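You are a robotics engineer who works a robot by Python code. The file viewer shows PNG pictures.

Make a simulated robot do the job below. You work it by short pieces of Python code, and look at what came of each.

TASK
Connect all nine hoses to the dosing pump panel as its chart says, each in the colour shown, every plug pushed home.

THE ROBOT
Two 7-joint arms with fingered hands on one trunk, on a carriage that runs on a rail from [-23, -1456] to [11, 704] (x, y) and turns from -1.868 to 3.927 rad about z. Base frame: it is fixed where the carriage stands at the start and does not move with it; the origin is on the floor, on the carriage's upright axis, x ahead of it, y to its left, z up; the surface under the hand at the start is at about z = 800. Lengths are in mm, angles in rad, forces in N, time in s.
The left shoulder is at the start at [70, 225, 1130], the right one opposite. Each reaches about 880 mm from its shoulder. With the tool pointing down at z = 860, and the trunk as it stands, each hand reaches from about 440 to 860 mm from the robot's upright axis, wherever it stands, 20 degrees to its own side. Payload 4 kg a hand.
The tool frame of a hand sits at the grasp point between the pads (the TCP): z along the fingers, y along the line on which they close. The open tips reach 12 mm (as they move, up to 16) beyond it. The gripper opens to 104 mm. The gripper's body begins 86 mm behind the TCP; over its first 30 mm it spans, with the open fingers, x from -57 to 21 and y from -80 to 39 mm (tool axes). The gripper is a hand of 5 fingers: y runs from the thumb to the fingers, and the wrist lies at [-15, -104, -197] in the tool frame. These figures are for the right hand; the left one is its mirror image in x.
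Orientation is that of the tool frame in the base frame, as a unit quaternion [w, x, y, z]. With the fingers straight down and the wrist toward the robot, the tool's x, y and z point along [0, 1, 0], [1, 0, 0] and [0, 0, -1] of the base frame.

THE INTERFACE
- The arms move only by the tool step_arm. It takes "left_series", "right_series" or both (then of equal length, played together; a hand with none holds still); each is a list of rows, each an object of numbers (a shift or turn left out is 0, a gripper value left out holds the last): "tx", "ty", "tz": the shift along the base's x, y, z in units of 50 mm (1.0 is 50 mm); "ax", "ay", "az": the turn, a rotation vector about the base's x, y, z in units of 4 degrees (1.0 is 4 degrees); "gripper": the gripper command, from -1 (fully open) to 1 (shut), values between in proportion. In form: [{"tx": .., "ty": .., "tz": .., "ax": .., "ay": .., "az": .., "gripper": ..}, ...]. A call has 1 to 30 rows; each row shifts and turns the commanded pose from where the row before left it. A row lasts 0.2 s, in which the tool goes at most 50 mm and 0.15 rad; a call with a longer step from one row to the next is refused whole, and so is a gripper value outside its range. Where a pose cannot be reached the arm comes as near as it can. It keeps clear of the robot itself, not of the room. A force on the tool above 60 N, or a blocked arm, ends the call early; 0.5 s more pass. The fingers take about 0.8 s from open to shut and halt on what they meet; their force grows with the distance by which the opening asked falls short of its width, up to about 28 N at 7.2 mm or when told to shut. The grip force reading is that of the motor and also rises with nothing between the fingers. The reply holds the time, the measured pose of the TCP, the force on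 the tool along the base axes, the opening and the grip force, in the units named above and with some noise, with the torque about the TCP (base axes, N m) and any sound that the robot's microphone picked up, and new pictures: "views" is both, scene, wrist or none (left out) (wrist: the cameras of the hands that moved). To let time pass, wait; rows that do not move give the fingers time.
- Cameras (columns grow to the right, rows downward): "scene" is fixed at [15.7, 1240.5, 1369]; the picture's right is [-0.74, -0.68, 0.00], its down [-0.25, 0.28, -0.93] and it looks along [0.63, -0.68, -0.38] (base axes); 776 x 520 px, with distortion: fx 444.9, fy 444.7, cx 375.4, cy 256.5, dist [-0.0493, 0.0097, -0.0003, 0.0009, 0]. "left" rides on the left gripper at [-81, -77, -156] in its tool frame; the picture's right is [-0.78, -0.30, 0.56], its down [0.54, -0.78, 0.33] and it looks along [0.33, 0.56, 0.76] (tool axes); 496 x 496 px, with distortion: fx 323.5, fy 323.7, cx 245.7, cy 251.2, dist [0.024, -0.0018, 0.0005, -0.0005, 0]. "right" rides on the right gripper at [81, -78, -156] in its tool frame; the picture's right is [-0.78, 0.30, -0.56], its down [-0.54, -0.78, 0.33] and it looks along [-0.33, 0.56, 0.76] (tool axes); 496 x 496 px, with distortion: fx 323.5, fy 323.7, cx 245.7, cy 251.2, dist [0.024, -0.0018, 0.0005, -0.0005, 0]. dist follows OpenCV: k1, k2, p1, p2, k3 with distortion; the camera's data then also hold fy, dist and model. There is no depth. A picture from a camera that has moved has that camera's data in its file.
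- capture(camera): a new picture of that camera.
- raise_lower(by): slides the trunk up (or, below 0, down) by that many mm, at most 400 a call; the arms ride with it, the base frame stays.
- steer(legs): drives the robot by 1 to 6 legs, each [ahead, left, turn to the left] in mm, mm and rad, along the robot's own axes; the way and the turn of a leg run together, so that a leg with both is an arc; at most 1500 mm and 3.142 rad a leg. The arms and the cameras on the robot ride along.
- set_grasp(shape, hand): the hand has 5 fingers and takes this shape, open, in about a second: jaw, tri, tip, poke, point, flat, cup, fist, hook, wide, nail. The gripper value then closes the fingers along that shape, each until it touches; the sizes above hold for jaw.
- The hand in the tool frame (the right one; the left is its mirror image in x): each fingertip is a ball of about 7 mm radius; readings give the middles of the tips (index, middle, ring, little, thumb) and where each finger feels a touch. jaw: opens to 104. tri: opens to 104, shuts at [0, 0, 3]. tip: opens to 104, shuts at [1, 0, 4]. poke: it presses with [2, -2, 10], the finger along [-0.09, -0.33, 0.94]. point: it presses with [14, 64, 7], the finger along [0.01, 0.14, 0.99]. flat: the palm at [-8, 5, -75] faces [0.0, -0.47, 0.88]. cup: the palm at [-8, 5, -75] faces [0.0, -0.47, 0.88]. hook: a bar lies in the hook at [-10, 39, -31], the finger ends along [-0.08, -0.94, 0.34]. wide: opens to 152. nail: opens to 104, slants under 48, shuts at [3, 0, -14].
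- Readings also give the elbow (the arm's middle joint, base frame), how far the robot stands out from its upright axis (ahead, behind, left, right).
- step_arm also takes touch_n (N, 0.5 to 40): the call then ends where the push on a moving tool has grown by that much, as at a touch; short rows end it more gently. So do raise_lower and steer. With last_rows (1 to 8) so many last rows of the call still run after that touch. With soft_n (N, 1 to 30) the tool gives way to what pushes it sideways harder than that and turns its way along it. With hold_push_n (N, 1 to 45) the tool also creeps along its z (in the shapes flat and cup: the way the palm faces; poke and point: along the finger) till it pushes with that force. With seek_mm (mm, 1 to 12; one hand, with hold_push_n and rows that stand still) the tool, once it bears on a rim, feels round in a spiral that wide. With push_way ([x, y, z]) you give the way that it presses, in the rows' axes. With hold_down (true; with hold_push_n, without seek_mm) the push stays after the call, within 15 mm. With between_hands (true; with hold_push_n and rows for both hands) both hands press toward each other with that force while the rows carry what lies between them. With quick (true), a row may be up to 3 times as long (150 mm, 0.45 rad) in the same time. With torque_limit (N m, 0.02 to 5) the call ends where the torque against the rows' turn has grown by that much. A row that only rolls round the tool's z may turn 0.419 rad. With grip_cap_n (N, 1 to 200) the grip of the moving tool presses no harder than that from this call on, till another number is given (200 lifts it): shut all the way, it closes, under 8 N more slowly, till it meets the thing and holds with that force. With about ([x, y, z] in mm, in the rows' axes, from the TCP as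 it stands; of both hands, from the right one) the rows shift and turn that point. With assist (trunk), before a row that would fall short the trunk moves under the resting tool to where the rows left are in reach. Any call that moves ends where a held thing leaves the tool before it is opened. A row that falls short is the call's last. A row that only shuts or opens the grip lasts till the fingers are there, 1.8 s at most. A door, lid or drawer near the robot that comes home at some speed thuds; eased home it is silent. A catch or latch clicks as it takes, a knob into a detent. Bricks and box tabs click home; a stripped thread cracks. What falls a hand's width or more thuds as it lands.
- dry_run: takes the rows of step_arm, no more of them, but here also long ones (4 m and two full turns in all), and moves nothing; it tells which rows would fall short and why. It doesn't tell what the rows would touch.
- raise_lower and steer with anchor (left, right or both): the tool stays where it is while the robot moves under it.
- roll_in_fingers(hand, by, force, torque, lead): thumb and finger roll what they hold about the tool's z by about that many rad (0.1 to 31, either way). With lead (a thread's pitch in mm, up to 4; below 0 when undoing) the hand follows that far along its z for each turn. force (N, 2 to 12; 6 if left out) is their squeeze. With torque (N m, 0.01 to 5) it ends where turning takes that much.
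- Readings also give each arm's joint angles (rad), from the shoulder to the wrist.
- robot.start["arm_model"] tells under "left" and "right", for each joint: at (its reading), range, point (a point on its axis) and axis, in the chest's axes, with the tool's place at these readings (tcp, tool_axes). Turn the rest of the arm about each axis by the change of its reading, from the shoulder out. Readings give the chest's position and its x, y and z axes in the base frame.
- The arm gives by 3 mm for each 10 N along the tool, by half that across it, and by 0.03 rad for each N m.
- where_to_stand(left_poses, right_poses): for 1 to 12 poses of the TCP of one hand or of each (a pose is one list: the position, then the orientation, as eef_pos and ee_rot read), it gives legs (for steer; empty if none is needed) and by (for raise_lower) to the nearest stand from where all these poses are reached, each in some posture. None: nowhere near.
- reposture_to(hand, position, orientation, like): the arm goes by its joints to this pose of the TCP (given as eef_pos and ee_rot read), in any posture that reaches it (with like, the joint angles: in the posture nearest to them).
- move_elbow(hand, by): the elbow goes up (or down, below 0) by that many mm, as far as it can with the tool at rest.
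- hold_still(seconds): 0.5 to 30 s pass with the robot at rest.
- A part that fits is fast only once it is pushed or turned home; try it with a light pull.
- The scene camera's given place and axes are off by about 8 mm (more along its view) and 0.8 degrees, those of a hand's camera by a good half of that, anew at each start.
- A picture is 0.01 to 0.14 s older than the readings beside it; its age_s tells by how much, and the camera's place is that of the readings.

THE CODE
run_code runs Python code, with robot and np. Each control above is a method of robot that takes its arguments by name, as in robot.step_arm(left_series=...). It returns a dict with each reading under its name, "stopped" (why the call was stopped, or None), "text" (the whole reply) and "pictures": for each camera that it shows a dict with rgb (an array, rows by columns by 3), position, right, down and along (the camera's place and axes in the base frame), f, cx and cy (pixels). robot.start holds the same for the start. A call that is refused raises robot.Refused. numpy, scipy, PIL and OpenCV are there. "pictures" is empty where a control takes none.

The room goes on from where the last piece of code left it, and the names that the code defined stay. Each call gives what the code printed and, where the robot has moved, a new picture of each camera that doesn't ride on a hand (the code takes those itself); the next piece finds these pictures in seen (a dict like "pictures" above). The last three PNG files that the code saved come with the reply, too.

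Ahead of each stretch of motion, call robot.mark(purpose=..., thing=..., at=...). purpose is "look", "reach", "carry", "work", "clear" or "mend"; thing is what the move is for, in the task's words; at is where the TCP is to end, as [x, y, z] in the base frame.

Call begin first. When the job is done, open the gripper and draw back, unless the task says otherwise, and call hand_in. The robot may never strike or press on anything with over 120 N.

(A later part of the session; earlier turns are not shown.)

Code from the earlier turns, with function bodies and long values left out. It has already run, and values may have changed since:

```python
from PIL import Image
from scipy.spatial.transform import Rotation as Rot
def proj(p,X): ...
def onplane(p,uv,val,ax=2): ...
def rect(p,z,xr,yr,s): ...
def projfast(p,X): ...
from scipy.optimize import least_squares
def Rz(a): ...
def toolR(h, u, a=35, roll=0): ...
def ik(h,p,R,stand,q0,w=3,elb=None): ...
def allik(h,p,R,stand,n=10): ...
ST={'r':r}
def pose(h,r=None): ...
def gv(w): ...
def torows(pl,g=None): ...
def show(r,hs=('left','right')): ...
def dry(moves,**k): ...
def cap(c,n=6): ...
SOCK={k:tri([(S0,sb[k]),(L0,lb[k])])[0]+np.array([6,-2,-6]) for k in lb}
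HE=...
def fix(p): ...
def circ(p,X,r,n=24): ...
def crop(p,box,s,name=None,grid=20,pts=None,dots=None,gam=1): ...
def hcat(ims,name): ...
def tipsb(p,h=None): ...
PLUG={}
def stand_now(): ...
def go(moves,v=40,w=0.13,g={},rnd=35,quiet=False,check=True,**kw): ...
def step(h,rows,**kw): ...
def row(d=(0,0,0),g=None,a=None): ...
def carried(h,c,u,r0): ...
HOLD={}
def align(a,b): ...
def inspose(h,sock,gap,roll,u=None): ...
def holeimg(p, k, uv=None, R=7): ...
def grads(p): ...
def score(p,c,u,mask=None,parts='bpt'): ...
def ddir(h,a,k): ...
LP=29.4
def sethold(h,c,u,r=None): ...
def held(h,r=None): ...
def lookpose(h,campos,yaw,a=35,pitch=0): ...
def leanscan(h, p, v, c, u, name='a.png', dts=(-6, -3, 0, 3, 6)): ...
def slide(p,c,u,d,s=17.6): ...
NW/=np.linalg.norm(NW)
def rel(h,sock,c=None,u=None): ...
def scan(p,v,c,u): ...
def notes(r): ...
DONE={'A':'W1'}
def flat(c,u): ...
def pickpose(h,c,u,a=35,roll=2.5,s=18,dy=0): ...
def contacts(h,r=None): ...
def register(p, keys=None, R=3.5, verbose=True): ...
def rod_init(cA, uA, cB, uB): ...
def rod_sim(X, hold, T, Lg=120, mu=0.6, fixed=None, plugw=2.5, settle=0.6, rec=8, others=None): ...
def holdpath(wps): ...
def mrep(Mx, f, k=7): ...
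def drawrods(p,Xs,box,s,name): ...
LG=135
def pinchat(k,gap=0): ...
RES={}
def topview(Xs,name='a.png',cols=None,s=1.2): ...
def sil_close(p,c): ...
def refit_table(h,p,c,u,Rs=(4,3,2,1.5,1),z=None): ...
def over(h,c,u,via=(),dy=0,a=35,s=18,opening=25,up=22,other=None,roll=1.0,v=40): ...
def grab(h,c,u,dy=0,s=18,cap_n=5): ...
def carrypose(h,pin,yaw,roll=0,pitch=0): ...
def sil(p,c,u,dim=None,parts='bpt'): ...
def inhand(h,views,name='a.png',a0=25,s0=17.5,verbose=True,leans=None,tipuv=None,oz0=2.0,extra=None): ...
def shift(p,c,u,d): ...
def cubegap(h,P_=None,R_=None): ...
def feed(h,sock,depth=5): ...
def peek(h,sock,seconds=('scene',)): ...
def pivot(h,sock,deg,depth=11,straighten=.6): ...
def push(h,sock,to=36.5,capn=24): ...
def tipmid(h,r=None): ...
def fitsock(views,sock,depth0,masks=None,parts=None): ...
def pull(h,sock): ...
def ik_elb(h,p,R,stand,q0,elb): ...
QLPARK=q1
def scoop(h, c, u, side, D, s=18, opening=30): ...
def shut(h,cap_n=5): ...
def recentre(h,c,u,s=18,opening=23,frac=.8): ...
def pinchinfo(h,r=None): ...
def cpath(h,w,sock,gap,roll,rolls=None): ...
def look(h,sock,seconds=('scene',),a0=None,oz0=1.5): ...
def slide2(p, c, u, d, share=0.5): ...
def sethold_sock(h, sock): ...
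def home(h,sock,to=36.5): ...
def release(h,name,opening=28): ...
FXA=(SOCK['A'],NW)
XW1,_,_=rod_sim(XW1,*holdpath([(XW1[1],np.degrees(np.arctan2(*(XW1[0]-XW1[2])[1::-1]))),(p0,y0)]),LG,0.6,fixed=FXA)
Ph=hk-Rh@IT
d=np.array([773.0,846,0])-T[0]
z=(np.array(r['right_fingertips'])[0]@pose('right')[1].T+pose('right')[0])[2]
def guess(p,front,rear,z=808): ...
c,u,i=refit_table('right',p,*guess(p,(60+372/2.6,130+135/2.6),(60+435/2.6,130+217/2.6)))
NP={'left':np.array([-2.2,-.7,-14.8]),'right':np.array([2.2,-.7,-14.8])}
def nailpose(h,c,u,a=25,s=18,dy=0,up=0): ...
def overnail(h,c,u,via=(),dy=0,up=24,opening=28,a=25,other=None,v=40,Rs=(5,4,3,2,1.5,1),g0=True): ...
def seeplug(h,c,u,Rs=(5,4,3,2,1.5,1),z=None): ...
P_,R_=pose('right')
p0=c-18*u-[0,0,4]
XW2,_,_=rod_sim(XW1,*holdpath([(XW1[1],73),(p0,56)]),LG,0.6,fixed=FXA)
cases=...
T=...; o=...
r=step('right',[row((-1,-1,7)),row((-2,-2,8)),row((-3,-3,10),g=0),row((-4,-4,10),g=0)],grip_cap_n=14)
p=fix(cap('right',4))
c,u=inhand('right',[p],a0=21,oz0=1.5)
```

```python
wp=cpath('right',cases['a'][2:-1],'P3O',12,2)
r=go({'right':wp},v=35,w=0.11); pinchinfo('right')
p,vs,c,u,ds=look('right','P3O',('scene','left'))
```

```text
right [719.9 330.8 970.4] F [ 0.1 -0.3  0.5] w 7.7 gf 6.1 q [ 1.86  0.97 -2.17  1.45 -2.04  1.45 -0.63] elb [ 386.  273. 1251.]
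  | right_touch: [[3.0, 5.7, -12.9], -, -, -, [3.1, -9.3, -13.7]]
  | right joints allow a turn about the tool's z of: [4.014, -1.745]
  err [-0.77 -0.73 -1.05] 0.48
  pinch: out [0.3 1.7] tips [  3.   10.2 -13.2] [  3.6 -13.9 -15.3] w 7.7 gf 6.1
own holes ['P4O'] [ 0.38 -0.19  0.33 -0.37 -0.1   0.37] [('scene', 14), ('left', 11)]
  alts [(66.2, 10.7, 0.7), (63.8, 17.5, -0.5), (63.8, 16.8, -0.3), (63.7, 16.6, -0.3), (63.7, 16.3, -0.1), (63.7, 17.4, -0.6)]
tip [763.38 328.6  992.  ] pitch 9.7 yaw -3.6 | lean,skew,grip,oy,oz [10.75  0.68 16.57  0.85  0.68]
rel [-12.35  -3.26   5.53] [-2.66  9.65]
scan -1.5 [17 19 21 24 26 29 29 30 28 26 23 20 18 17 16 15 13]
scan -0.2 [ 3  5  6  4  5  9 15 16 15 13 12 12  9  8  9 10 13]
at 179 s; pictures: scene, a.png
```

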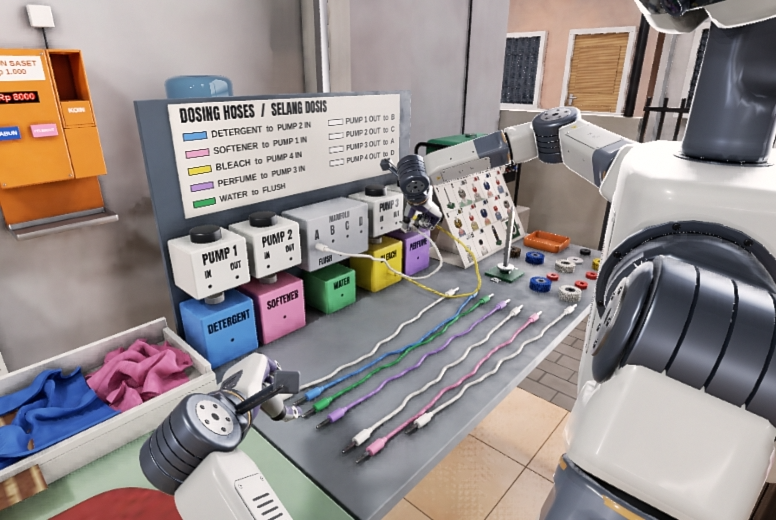

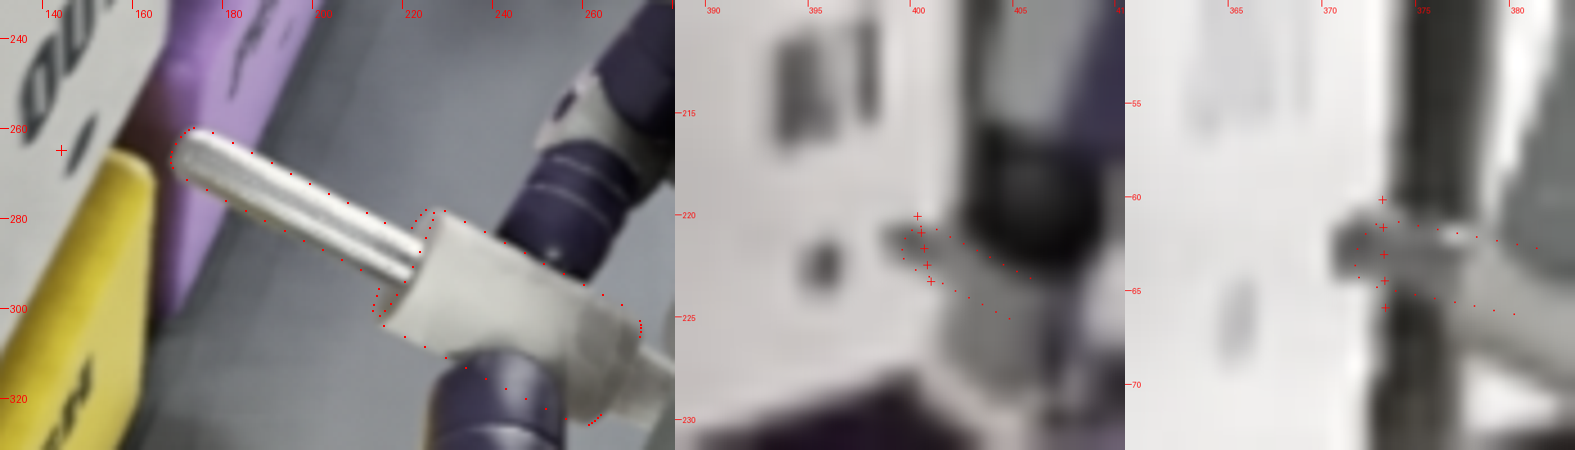

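```python
def register(p,keys=None,R=3.5,verbose=True,sp=0.7):
    p.pop('dv',None); fix(p); ob={}
    for k in keys or [k for k in SOCK if k not in DONE]:
        d=SOCK[k]-p['position']
        if d@p['along']<30 or d@NW/np.linalg.norm(d)<0.075: continue
        Rk=max(R,min(8,4.0*p['f']/np.linalg.norm(d))) if p['cam']!='scene' else R
        try: h=holeimg(p,k,None,Rk)
        except Exception: h=None
        if h is not None and np.linalg.norm(h-proj(p,SOCK[k]))<Rk: ob[k]=h
    if ob and p['cam']!='scene':
        ks=list(ob)
        def f(dv):
            p['dv']=dv;fix(p);e=(projfast(p,np.array([SOCK[k] for k in ks]))-np.array([ob[k] for k in ks])).ravel()/.25
            return np.r_[np.sign(e)*np.sqrt(np.log1p(e**2/4)*4),dv/np.array([1.5,1.5,1.2,2,2,2])]
        s=least_squares(f,np.zeros(6)); f(s.x)
    p['ob']=ob
    if verbose: print('  reg',p['cam'],{k:(ob[k]-proj(p,SOCK[k])).round(1).tolist() for k in ob},p.get('dv'))
    return p
def tipsb(p,h=None):
    h=h or p['cam']; P_,R_=pose(h,p['r']); T=np.array(p['r'][h+'_fingertips'])@R_.T
    if h==p['cam'] and 'dv' in p: return T@Rot.from_rotvec(p['dv'][3:]/1000).as_matrix().T+P_+p['dv'][:3]
    return T+P_
def relook(h,sock,p,vs,a=None,oz0=1.0):
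    t,ut=HOLD[h]; a=np.degrees(np.arctan2(ut[2],abs(ut[0]))) if a is None else a
    c,u=inhand(h,[p],a0=a-2,s0=16.5,leans=(a-12,a-7,a-3,a+2),name=None,oz0=oz0); print('rel',*rel(h,sock,c,u))
    ds=[scan(p,v,c,u) for v in vs]; m=proj(p,c+8*u)
    hcat([crop(p,(m[0]-75,m[1]-50,m[0]+75,m[1]+50),4.5,None,20,proj(p,SOCK[sock]),sil(p,c,u,None,p['parts'])[0])]+[leanscan(h,p,v,c,u,None).resize((450,450)) for v in vs],'a.png')
    return p,vs,c,u,ds
def look(h,sock,seconds=('scene',),a=None,oz0=1.0):
    p=register(cap(h,4)); vs=[register(cap(s,12),verbose=False) for s in seconds]; print([(v['cam'],len(v['ob']),v.get('dv')) for v in vs])
    return relook(h,sock,p,vs,a,oz0)
register(p); register(vs[1]); p,vs,c,u,ds=relook('right','P3O',p,vs,14)
```

```text
reg right {'P3I': [-0.1, 0.0], 'P3O': [0.1, -0.1], 'P4O': [0.0, 0.1]} [ 2.16  0.93  0.12 -1.14  0.06  1.37]
  reg left {'B': [0.1, 0.2], 'D': [0.0, -0.1], 'FL': [-0.1, 0.1], 'P3I': [-0.1, -0.2], 'SOF': [0.1, 0.0], 'WAT': [0.1, 0.0], 'PER': [-0.1, 0.2], 'P1I': [0.0, -0.1], 'P1O': [0.1, -0.0], 'P2I': [-0.1, -0.1], 'P2O': [-0.0, -0.0]} [-0.44  1.76 -1.22 -1.98  0.76 -0.4 ]
  alts [(78.0, 5.4, 0.5), (78.0, 5.4, 0.5), (78.0, 5.4, 0.5), (77.9, 5.3, 0.5), (77.9, 5.3, 0.5), (77.9, 5.3, 0.5)]
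tip [764.41 332.08 996.56] pitch 15.1 yaw -0.8 | lean,skew,grip,oy,oz [ 5.37 -2.16 16.27  0.49  0.46]
rel [-11.37   0.24  10.09] [ 0.04 14.97]
scan 3.6 [ 9  9 11 13 15 16 19 21 24 27 29 30 31 30 27 23 18]
scan 3.6 [ 3  4  3  2  2  4  2  2  7 13 20 23 22 21 18  9  7]
at 179 s; pictures: a.png
```

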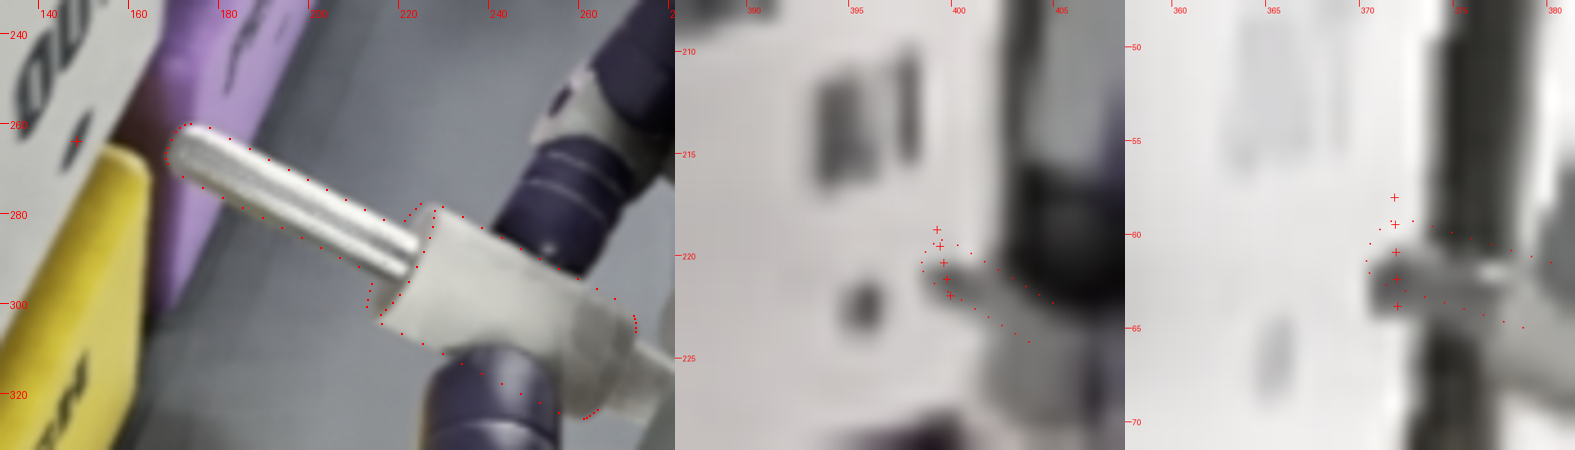

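```python
c,u=slide2(p,c,u,3.6,.3); sethold('right',c,u,p['r']); print(rel('right','P3O'))
def level(h,sock,deg=0,depth=9,straighten=.9):
    P_,R_=pose(h); c,u=held(h); pin=c-17*u; e,a=rel(h,sock); sg=1 if h=='right' else -1
    Rn=R_@Rot.from_rotvec([0,sg*np.radians(deg),0]).as_matrix(); axis_pt=SOCK[sock]+(depth-LP-17)*NW; lat=axis_pt-pin; adv=(lat@NW)*NW; lat=(lat-adv)*straighten
    pt=R_.T@(pin-P_); n=max(int(np.ceil(deg/3)),int(np.ceil(np.linalg.norm(lat)/2.5)),2); pl=[]
    for t in np.linspace(0,1,n+1):
        Ri=R_@Rot.from_rotvec([0,sg*np.radians(deg)*t,0]).as_matrix(); pl.append((pin+lat*min(1,t*1.3)+adv*t-Ri@pt,Ri))
    r=step(h,torows(pl)); un=SOCK[sock]+depth*NW-(pin+lat+adv); un/=np.linalg.norm(un)
    HOLD[h]=(pt+(LP+17)*(Rn.T@un),Rn.T@un); print('level',*rel(h,sock),r[h+'_ft_force'],'cube',cubegap(h)[0].round(1),notes(r)); pinchinfo(h); return r
robot.mark(purpose="work",thing="white hose plug into PUMP 3 OUT",at=(pose('right')[0]+41*NW).round().tolist())
r=feed('right','P3O',3.5); p=peek('right','P3O',('scene','left'))
```

```text
(array([-10.87,  -1.27,   6.86]), array([-1.25, 12.26]))
at the hole [-3.83  2.37 -0.34] [-1.25 12.26]
fed [4.09 1.29 0.46] [-1.25 12.26] [-0.2, 0.2, -0.2] [] cube -0.2
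at 183 s; pictures: scene, a.png
```

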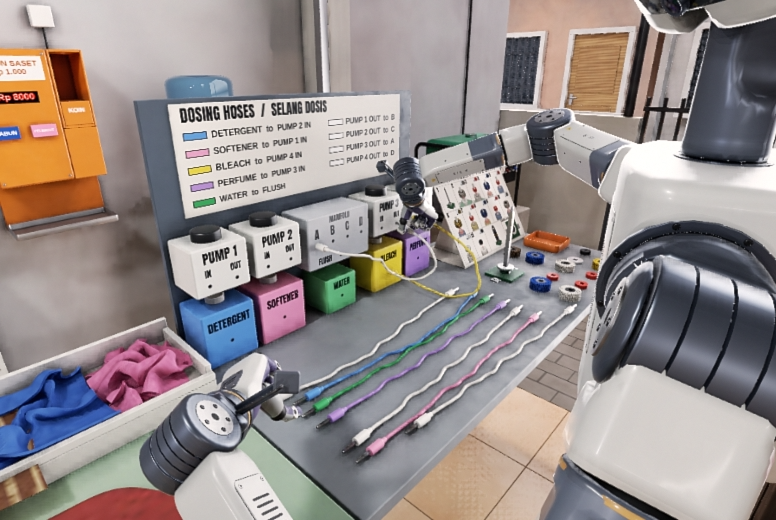

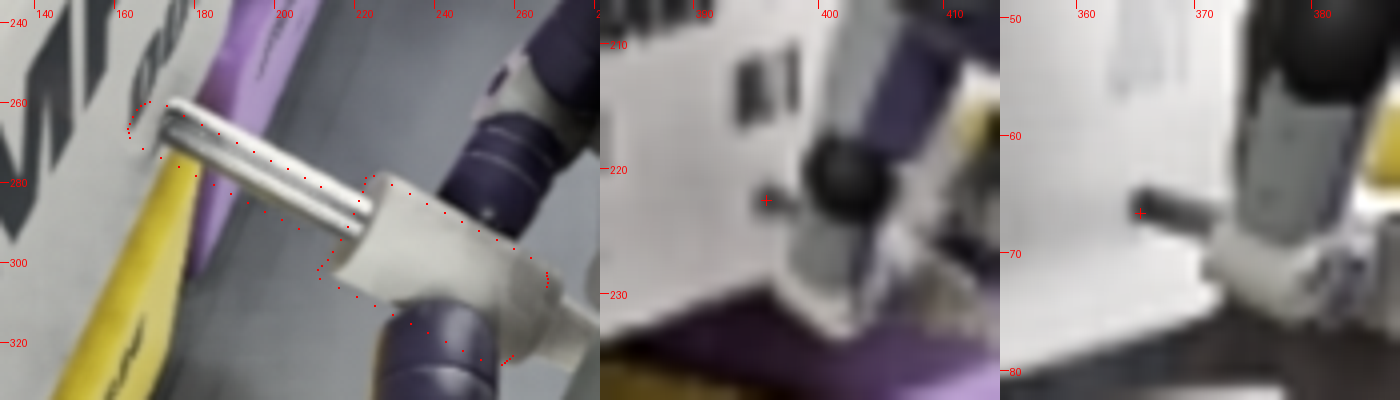

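```python
r=level('right','P3O'); ok=home('right','P3O'); print(ok); p=peek('right','P3O',('scene','left'))
```

```text
level [ 6.91 -0.4   1.38] [-0.28  1.17] [-0.5, 0.0, -0.9] cube -1.9 []
  pinch: out [-0.3  1.4] tips [  3.   10.2 -13.2] [  2.2 -14.  -14.2] w 7.6 gf 7.4
  pinch: out [2.1 1.5] tips [  2.7   9.6 -13.8] [  2.  -14.2 -14.4] w 6.3 gf 23.8
half [21.64 -1.24  0.62] [-8.6, 2.9, -1.4] []
  pinch: out [2.6 1.8] tips [  2.7   9.6 -13.8] [  0.7 -14.2 -14.9] w 6.6 gf 24.6
push [33.22 -0.15  0.32] [-10.99, 3.52, -0.09] ['heard: snap']
pull [31.74 -0.1   0.13] [6.34, 1.03, 0.57] []
True
at 191 s; pictures: scene, a.png
```

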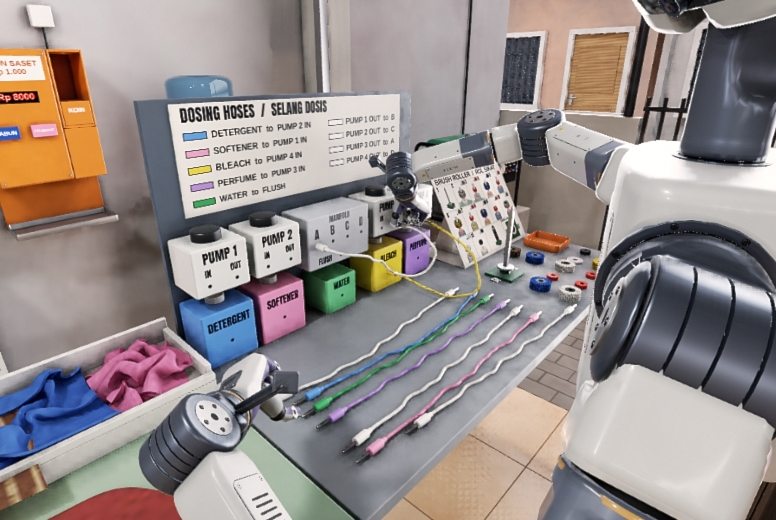

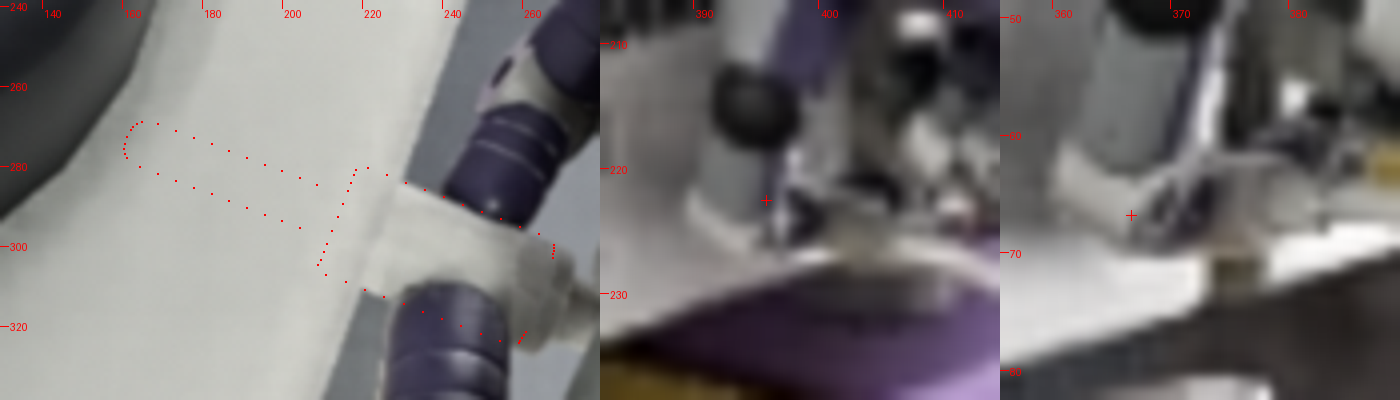

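```python
print(NP, HE, QLPARK, NW)
sc=fix(cap('scene',8)); Image.fromarray(np.clip(sc['rgb'],0,255).astype('uint8')).resize((1552,1040),Image.LANCZOS).save('a.png')
```

```text
{'left': array([ -2.2,  -0.7, -14.8]), 'right': array([  2.2,  -0.7, -14.8])} {'left': (array([ -81.,  -77., -156.]), array([[-0.78, -0.3 ,  0.56],
       [ 0.54, -0.78,  0.33],
       [ 0.33,  0.56,  0.76]])), 'right': (array([  81.,  -78., -156.]), array([[-0.78,  0.3 , -0.56],
       [-0.54, -0.78,  0.33],
       [-0.33,  0.56,  0.76]])), 'scene': (array([  15.7, 1240.5, 1369. ]), array([[-0.74, -0.68,  0.  ],
       [-0.25,  0.28, -0.93],
       [ 0.63, -0.68, -0.38]]))} [-0.07  0.59  0.4   1.91  1.63 -1.34 -0.37] [ 1.   -0.02  0.  ]
at 191 s; pictures: a.png
```

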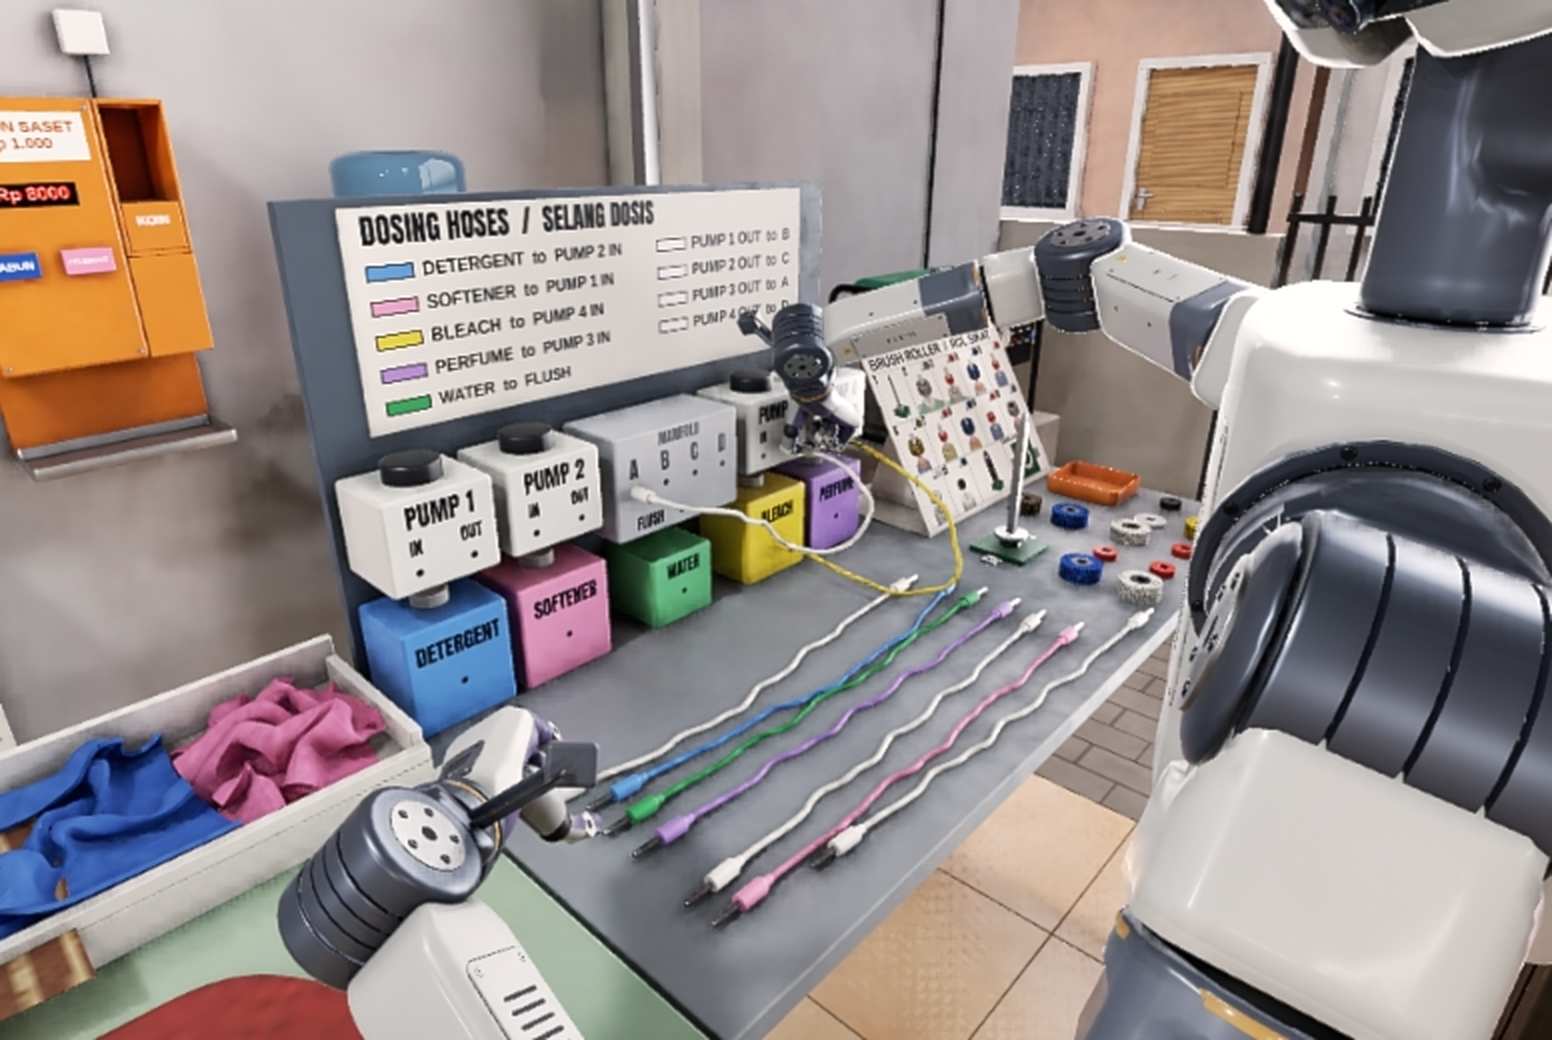

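```python
S0=register(cap('scene',12)); pl_=register(cap('left',4)); pr_=register(cap('right',4))
rect(S0,805,(280,820),(50,1000),1.6).save('a.png')
hcat([Image.fromarray(np.clip(p['rgb'],0,255).astype('uint8')).resize((744,744),Image.LANCZOS) for p in (pl_,pr_)],'b.png')
print(pose('left'),pose('right'),stand_now()); print(lookpose('left',[340,702+370,1070],-25,35,22))
```

```text
reg scene {'B': [0.1, 0.0], 'C': [0.0, 0.1], 'D': [0.0, -0.1], 'FL': [-0.3, 1.1], 'P3I': [0.1, -0.1], 'DET': [-0.0, 0.0], 'SOF': [-0.0, -0.1], 'WAT': [0.0, 0.2], 'PER': [-0.1, -0.1], 'P1I': [0.0, 0.1], 'P1O': [-0.0, -0.0], 'P2I': [-0.0, -0.0], 'P2O': [-0.1, -0.1]} None
  reg left {'B': [-0.1, 0.1], 'FL': [0.0, 0.1], 'P3I': [0.1, -0.7], 'SOF': [0.0, 0.1], 'WAT': [0.0, -0.1], 'PER': [-0.0, 0.1], 'P1I': [0.1, -0.1], 'P1O': [0.1, -0.0], 'P2I': [-0.2, -0.0], 'P2O': [-0.0, 0.1]} [-1.03  0.45 -0.88  0.85  0.52 -0.35]
  reg right {} None
(array([457.6, 947.1, 936.8]), array([[ 0.53,  0.85,  0.04],
       [ 0.66, -0.38, -0.65],
       [-0.53,  0.37, -0.76]])) (array([761.4, 330.2, 973.7]), array([[ 0.94, -0.04,  0.35],
       [-0.05, -1.  ,  0.02],
       [ 0.35, -0.03, -0.94]])) (699.5, 0.22, 1204.3)
(array([454.09, 993.28, 937.29]), array([[ 0.54,  0.84,  0.04],
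       [ 0.65, -0.39, -0.65],
       [-0.53,  0.37, -0.76]]))
at 191 s; pictures: a.png, b.png
```

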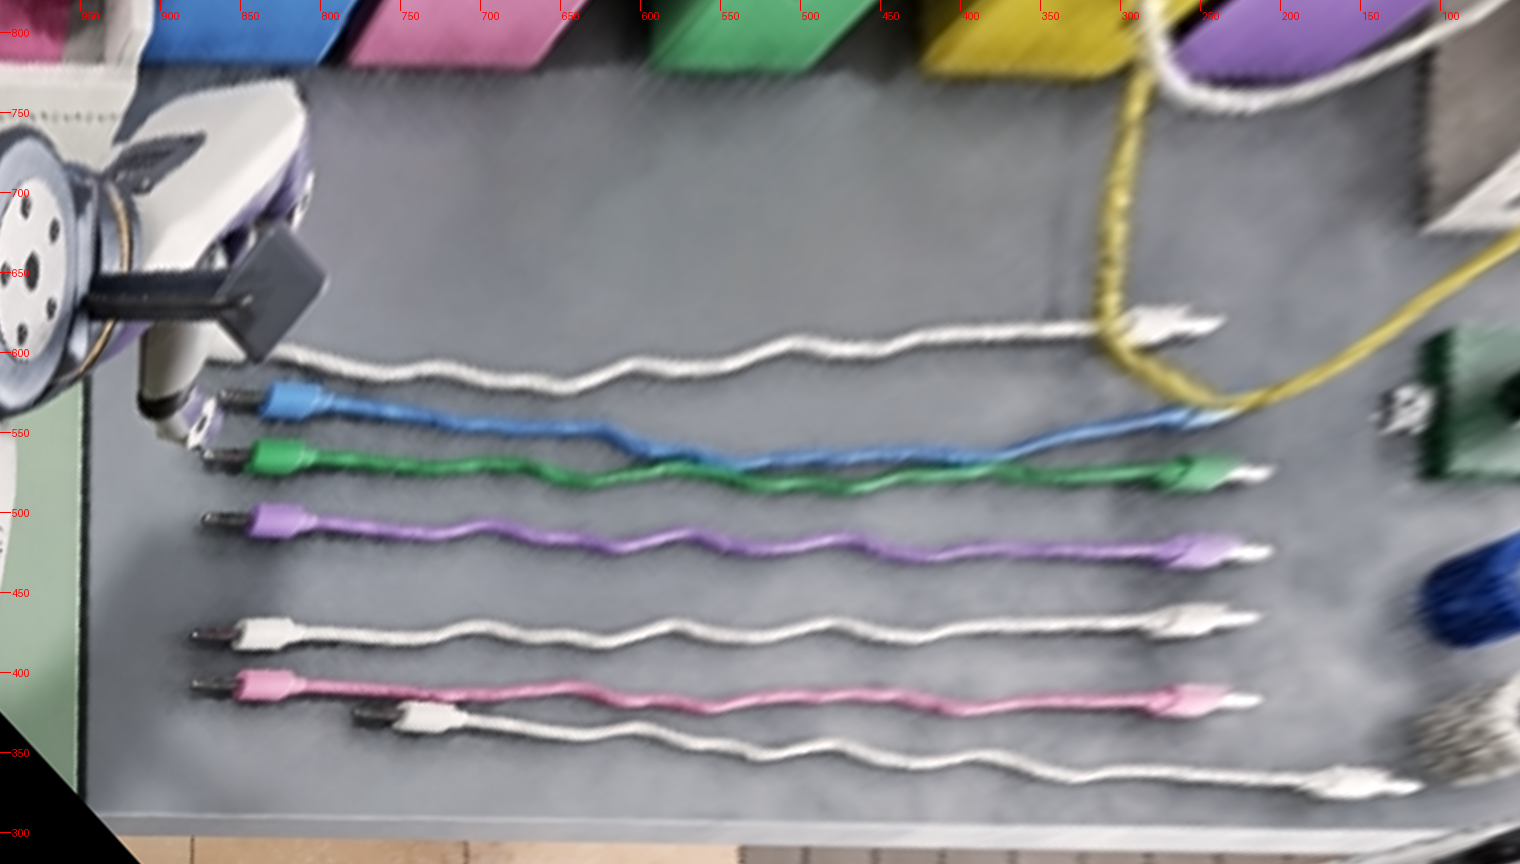

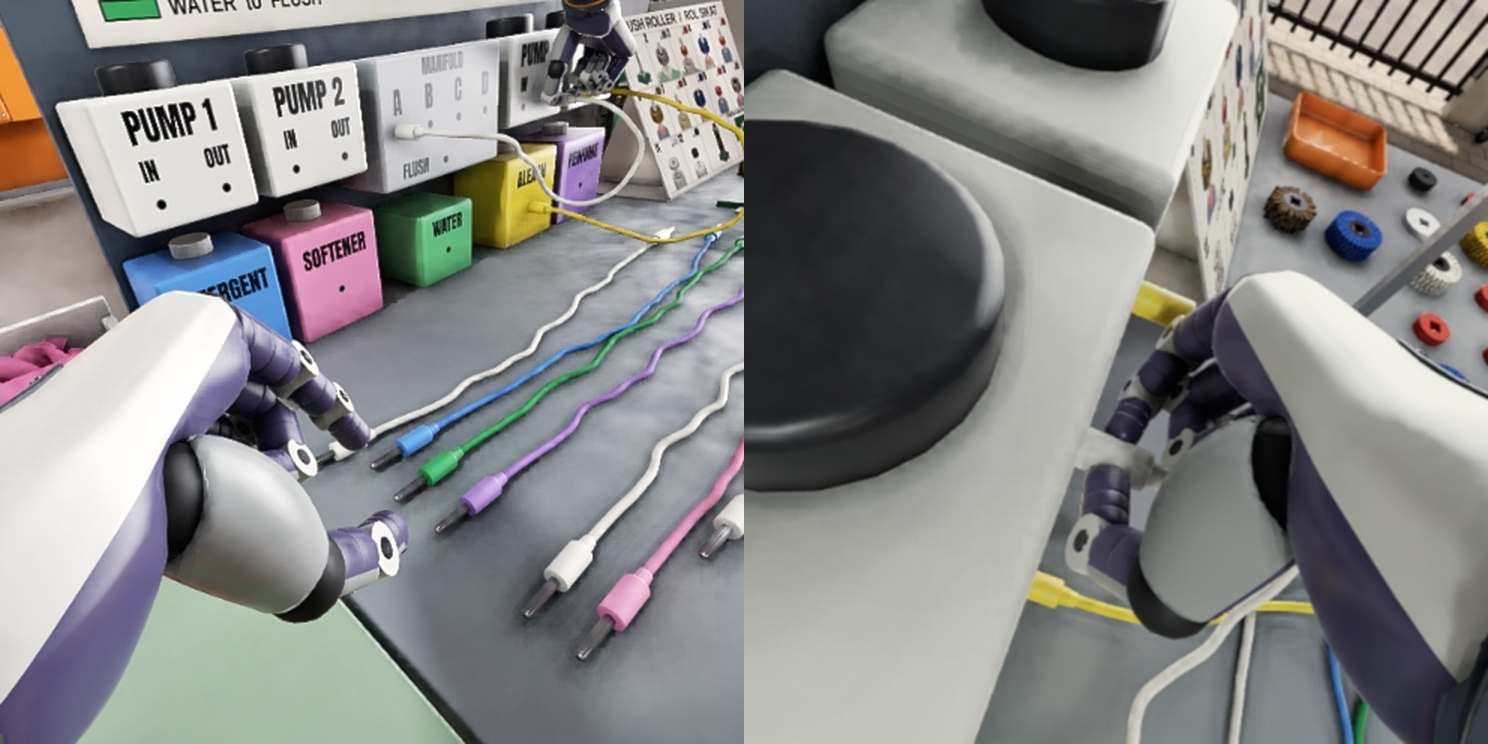

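```python
import time
def endpose(X):
    u=X[-1]-X[-3];u/=np.linalg.norm(u); return X[-1].round(),round(np.degrees(np.arctan2(u[1],u[0])))
def trysim(X0,w,fixed=None,mu=.6):
    f,T=holdpath(w); X,Mx,fr=rod_sim(X0,f,T,LG,mu,fixed=fixed); print(endpose(X),*mrep(Mx,f)); return X,fr
c,u=PLUG['PURl']; X0=rod_init(c,None,PLUG['PURr'][0],None); p0=c-18*u
t=time.time()
ws=[[(p0,90,0),(p0+[0,25,30],90,10),([490,930,960],85,30),([520,850,1050],50,30),([540,600,1060],10,25),([560,300,1030],-10,15),([620,215,930],-5,5),(pinchat('PER',41),0,0),(pinchat('PER',0),0,0)],
    [(p0,90,0),(p0+[0,25,30],90,10),([490,930,1000],85,30),([580,850,1080],40,30),([640,600,1090],0,20),([660,450,1030],-5,10),(pinchat('P3I',41),0,0),(pinchat('P3I',0),0,0)],
    [(p0,90,0),(p0+[0,25,30],90,10),([500,880,920],75,25),([580,780,1040],35,30),([640,600,1070],0,20),([660,450,1030],-5,10),(pinchat('P3I',41),0,0),(pinchat('P3I',0),0,0)]]
Xs=[trysim(X0,w)[0] for w in ws]
c,u=PLUG['PURr']; X1=rod_init(c,None,PLUG['PURl'][0],None); p1=c-18*u
Xs.append(trysim(X1,[(p1,-90,0),(p1+[0,-10,30],-90,10),([490,240,930],-70,20),([560,330,1020],-30,15),([660,392,1000],0,5),(pinchat('P3I',41),0,0),(pinchat('P3I',0),0,0)])[0])
topview(Xs); print(time.time()-t)
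```

```text
(array([505., 599., 804.]), 68) yaw max 19.3 end 0.3 | pitch max 23.7 end -17.0 [  2.  -5. -18. -17.   4.   1.   0.] [ -8. -23. -11.  -6. -15. -20. -17.]
(array([416., 400., 804.]), -112) yaw max 28.2 end -21.9 | pitch max 34.3 end -34.3 [  1.   4.  -1. -15. -23. -27. -22.] [ -9. -18. -25. -20. -14. -11. -34.]
(array([461., 288., 804.]), -88) yaw max 26.8 end -26.6 | pitch max 27.5 end -26.7 [  6.   4.  -4. -11. -23. -27. -27.] [ -8. -17. -22. -21. -14. -14. -27.]
(array([471., 788., 804.]), 99) yaw max 10.4 end -10.3 | pitch max 35.0 end -34.5 [ -6.  -6.  -7.  -6.  -7. -10. -10.] [ -9. -19. -25. -30. -30. -32. -34.]
7.631724834442139
at 191 s; pictures: a.png
```

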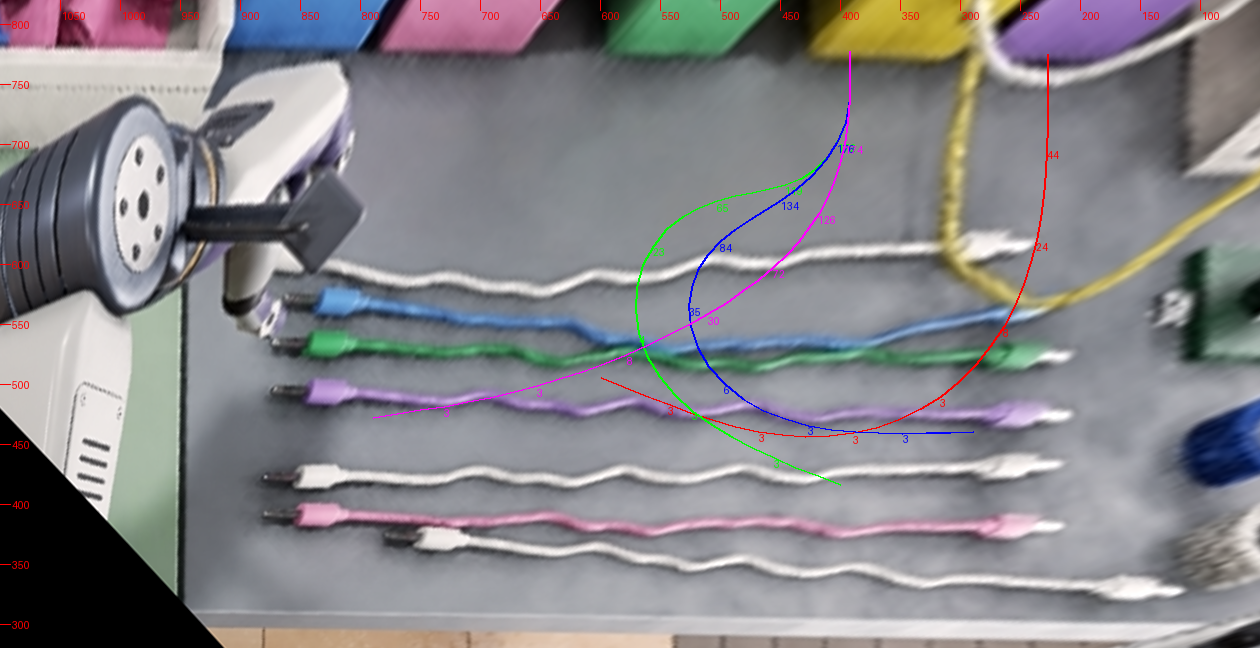

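```python
c,u=PLUG['PURl']
def wPER(zh=1060,xa=540,xb=560,yb=230):
    return [(p0,90,0),(p0+[0,20,30],90,10),([490,900,950],80,30),([xa-20,820,zh-10],45,30),([xa,600,zh],5,30),([xb,330,zh-40],-20,20),([xb+30,yb-25,930],-20,10),([690,215,865],-5,3),(pinchat('PER',41),0,0),(pinchat('PER',0),0,0)]
Xs=[];
for kw in [dict(),dict(zh=1000),dict(zh=1120),dict(xa=500,xb=500),dict(xa=580,xb=560),dict(xa=500,xb=500,zh=1000)]:
    X,fr=trysim(X0,wPER(**kw)); Xs.append(X)
    if not kw: fr0=fr
topview(Xs); topview(fr0,'b.png')
```

```text
(array([510., 589., 804.]), 65) yaw max 17.7 end 1.6 | pitch max 22.8 end -16.9 [  4.  -3. -17. -15.  -0.   2.   2.] [ -8. -22.  -9.  -0.  -4. -17. -17.]
(array([600., 587., 804.]), 47) yaw max 23.5 end 0.9 | pitch max 18.4 end -16.8 [  3. -14. -21. -10.   6.  -1.   1.] [ -9. -15.   5.   8. -14. -17. -17.]
(array([449., 592., 804.]), 80) yaw max 15.5 end -0.0 | pitch max 26.6 end -17.1 [  4.   6. -12. -15.  -2.   2.  -0.] [ -9. -26. -17.  -9.  -7. -18. -17.]
(array([546., 608., 804.]), 61) yaw max 15.2 end -1.0 | pitch max 22.9 end -16.9 [  4.  -5. -15.  -8.   3.  -2.  -1.] [-11. -22.  -8.  -5. -19. -17. -17.]
(array([504., 587., 804.]), 66) yaw max 20.2 end 1.9 | pitch max 22.5 end -16.9 [  4.  -0. -18. -17.  -4.   3.   2.] [ -8. -22. -11.  -0.  -3. -17. -17.]
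(array([631., 585., 804.]), 41) yaw max 20.2 end -0.0 | pitch max 18.7 end -16.7 [  3. -12. -17.  -6.  -4.  -3.  -0.] [ -9. -15.   3.  -1. -18. -17. -17.]
at 191 s; pictures: a.png, b.png
```

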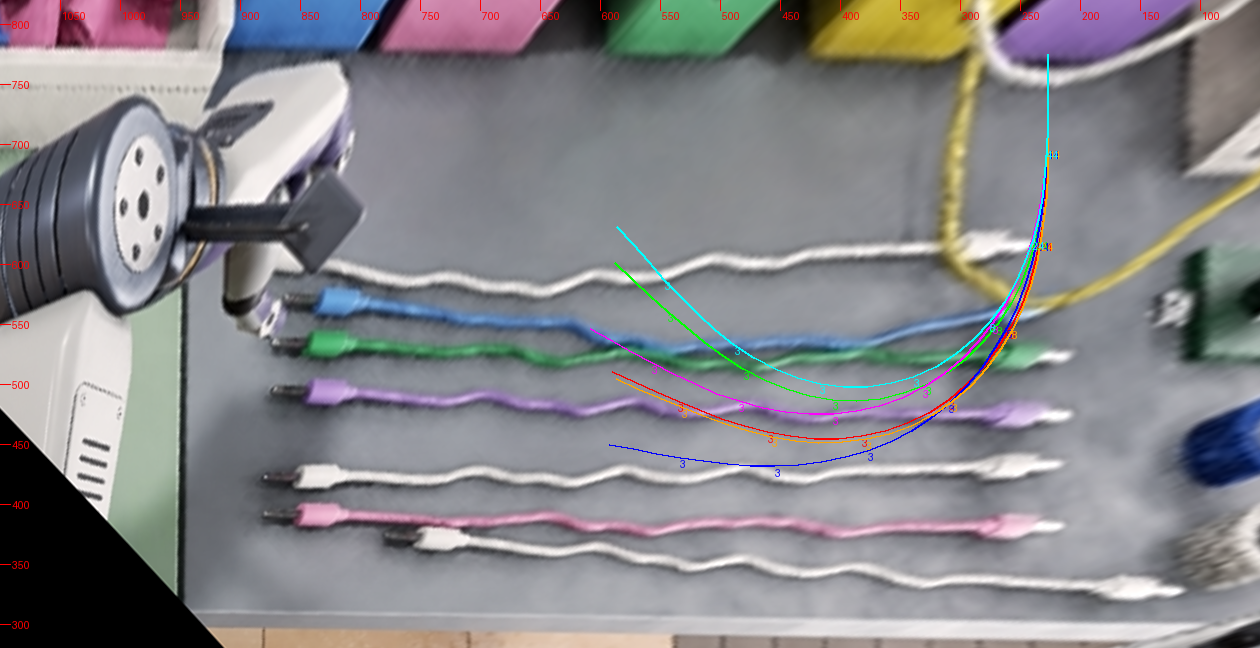

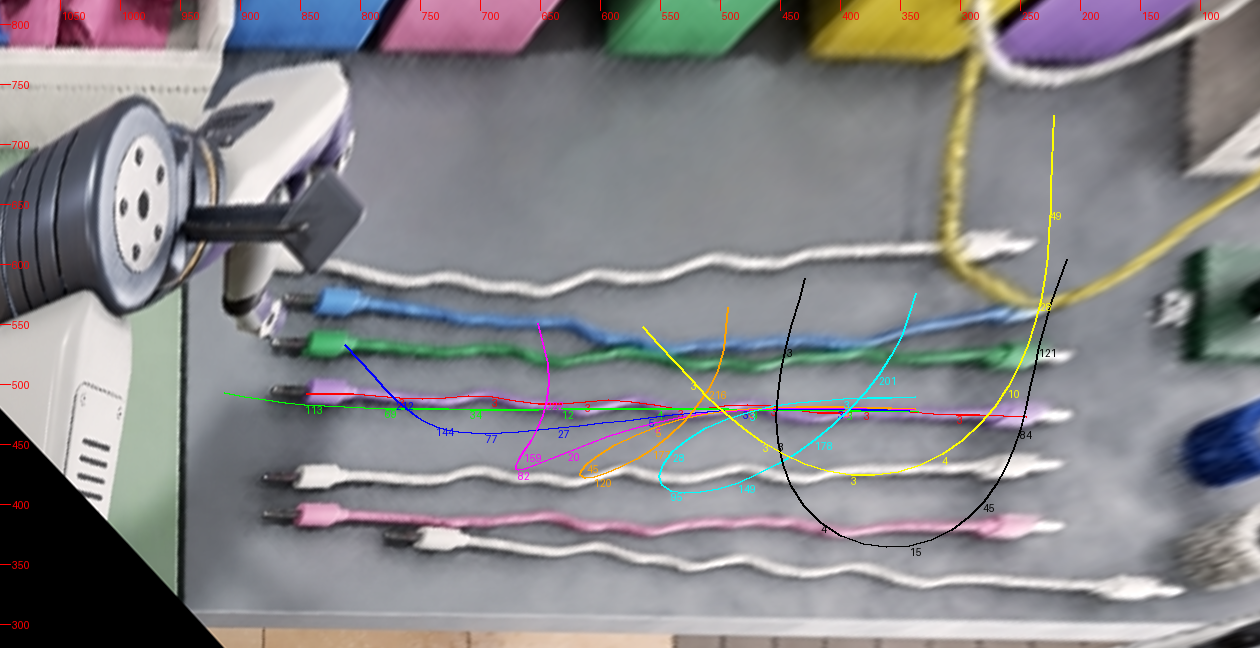

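```python
def relto(ps,by,hd=0.):
    # a pose planned for the stand (by,hd), moved to the stand as it is now
    x0,y0,h0=ST['r']['robot x, y, heading']; xr=1.2+(by-1.9)*34/2160; D=Rz(h0-hd)
    return D@(ps[0]-[xr,by,0])+[x0,y0,0],D@ps[1]
BY=270
RL=relto(lookpose('right',[440,BY-137,1280],35,35,8),BY); print(RL)
P_,R_=pose('right'); up=-R_[:,2]
dry({'right':[(P_+25*up-4*NW,None),(P_+60*up-55*NW,None),RL]},rnd=20)
q,e,m,pts=ik('right',*RL,stand_now(),np.array(ST['r']['right_joint angles'])); print(q,e,m,pts.round())
c,u=PLUG['PURr']; st=(BY,0,1200)
print('L pick'); allik('left',*nailpose('left',c,u),st,6)
HOLD['left']=(NP['left']+(18+LP)*np.array([-np.cos(np.radians(22)),0,np.sin(np.radians(22))]),np.array([-np.cos(np.radians(22)),0,np.sin(np.radians(22))]))
print('L P3I'); allik('left',*inspose('left','P3I',0,0),st,6)
```

```text
(array([ 516.05,  753.89, 1118.3 ]), array([[-0.66,  0.67, -0.35],
       [ 0.49,  0.73,  0.47],
       [ 0.57,  0.14, -0.81]]))
23 rows: every row is in reach
right fingertips at the last pose, as now bent (base frame): [[520.0, 755.0, 1131.0], [536.0, 720.0, 1160.0], [548.0, 707.0, 1156.0], [557.0, 697.0, 1153.0], [506.0, 737.0, 1129.0]]
[ 1.23  0.84 -0.97  1.91 -1.47  1.01 -2.62] 0.003308886866982065 0.37985476371526294 [[ 107.  564. 1204.]
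 [ 122.  495. 1204.]
 [ 201.  435. 1181.]
 [ 398.  308. 1135.]
 [ 452.  390. 1172.]
 [ 525.  577. 1255.]
 [ 531.  622. 1224.]]
L pick
    [ 0.45  0.48 -1.03  1.95  0.22 -1.11  1.29] m 0.56 elb [220. 636. 926.] wr [374. 358. 967.]
L P3I
    [ 1.66  0.07 -1.97  0.94 -1.95  1.6  -0.57] m 0.41 elb [ 415.  502. 1224.] wr [ 643.  290. 1149.]
at 191 s; pictures: scene
```

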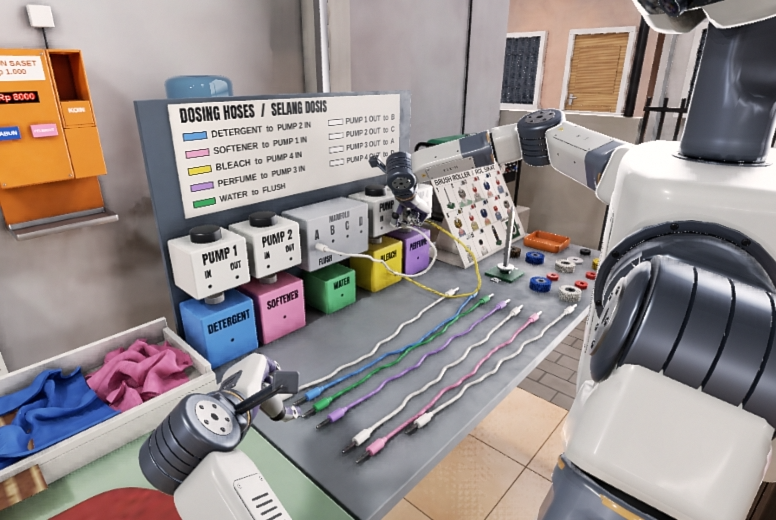

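```python
RR=relto(lookpose('right',[390,BY-227,1320],15),BY); print(RR[0])
wp=release('right','white hose'); DONE['P3O']='W1'
go({'right':wp+[RR]},rnd=20)
robot.mark(purpose="reach",thing="purple hose",at=[473,263,830])
r=robot.set_grasp(shape='nail',hand='left'); ST['r']=r; show(r,('left',))
S0=register(cap('scene',12),verbose=False); pl_=register(cap('left',4),verbose=False)
hcat([crop(S0,(280,180,520,320),3.5,None,20),crop(pl_,(240,20,496,180),3,None,20)],'a.png')
```

```text
[ 493.95  621.24 1145.75]
right [ 495.3  622.  1144.5] F [-0.1 -1.1 -0.6] w 28.3 gf 0.0 q [ 2.17  1.32 -1.92  2.16 -1.24  0.83 -2.4 ] elb [ 286.  196. 1255.]
  | right joints allow a turn about the tool's z of: [5.934, -0.349]
  err [ 1.35  0.76 -1.25] 0.27
left [456.9 946.9 936.2] F [-1.1  0.4 -0.5] w 96.4 gf 0.0 q [ 0.2   0.53 -0.07  1.89  1.49 -1.23 -0.26] elb [  70. 1115.  918.]
at 201 s; pictures: scene, a.png
```

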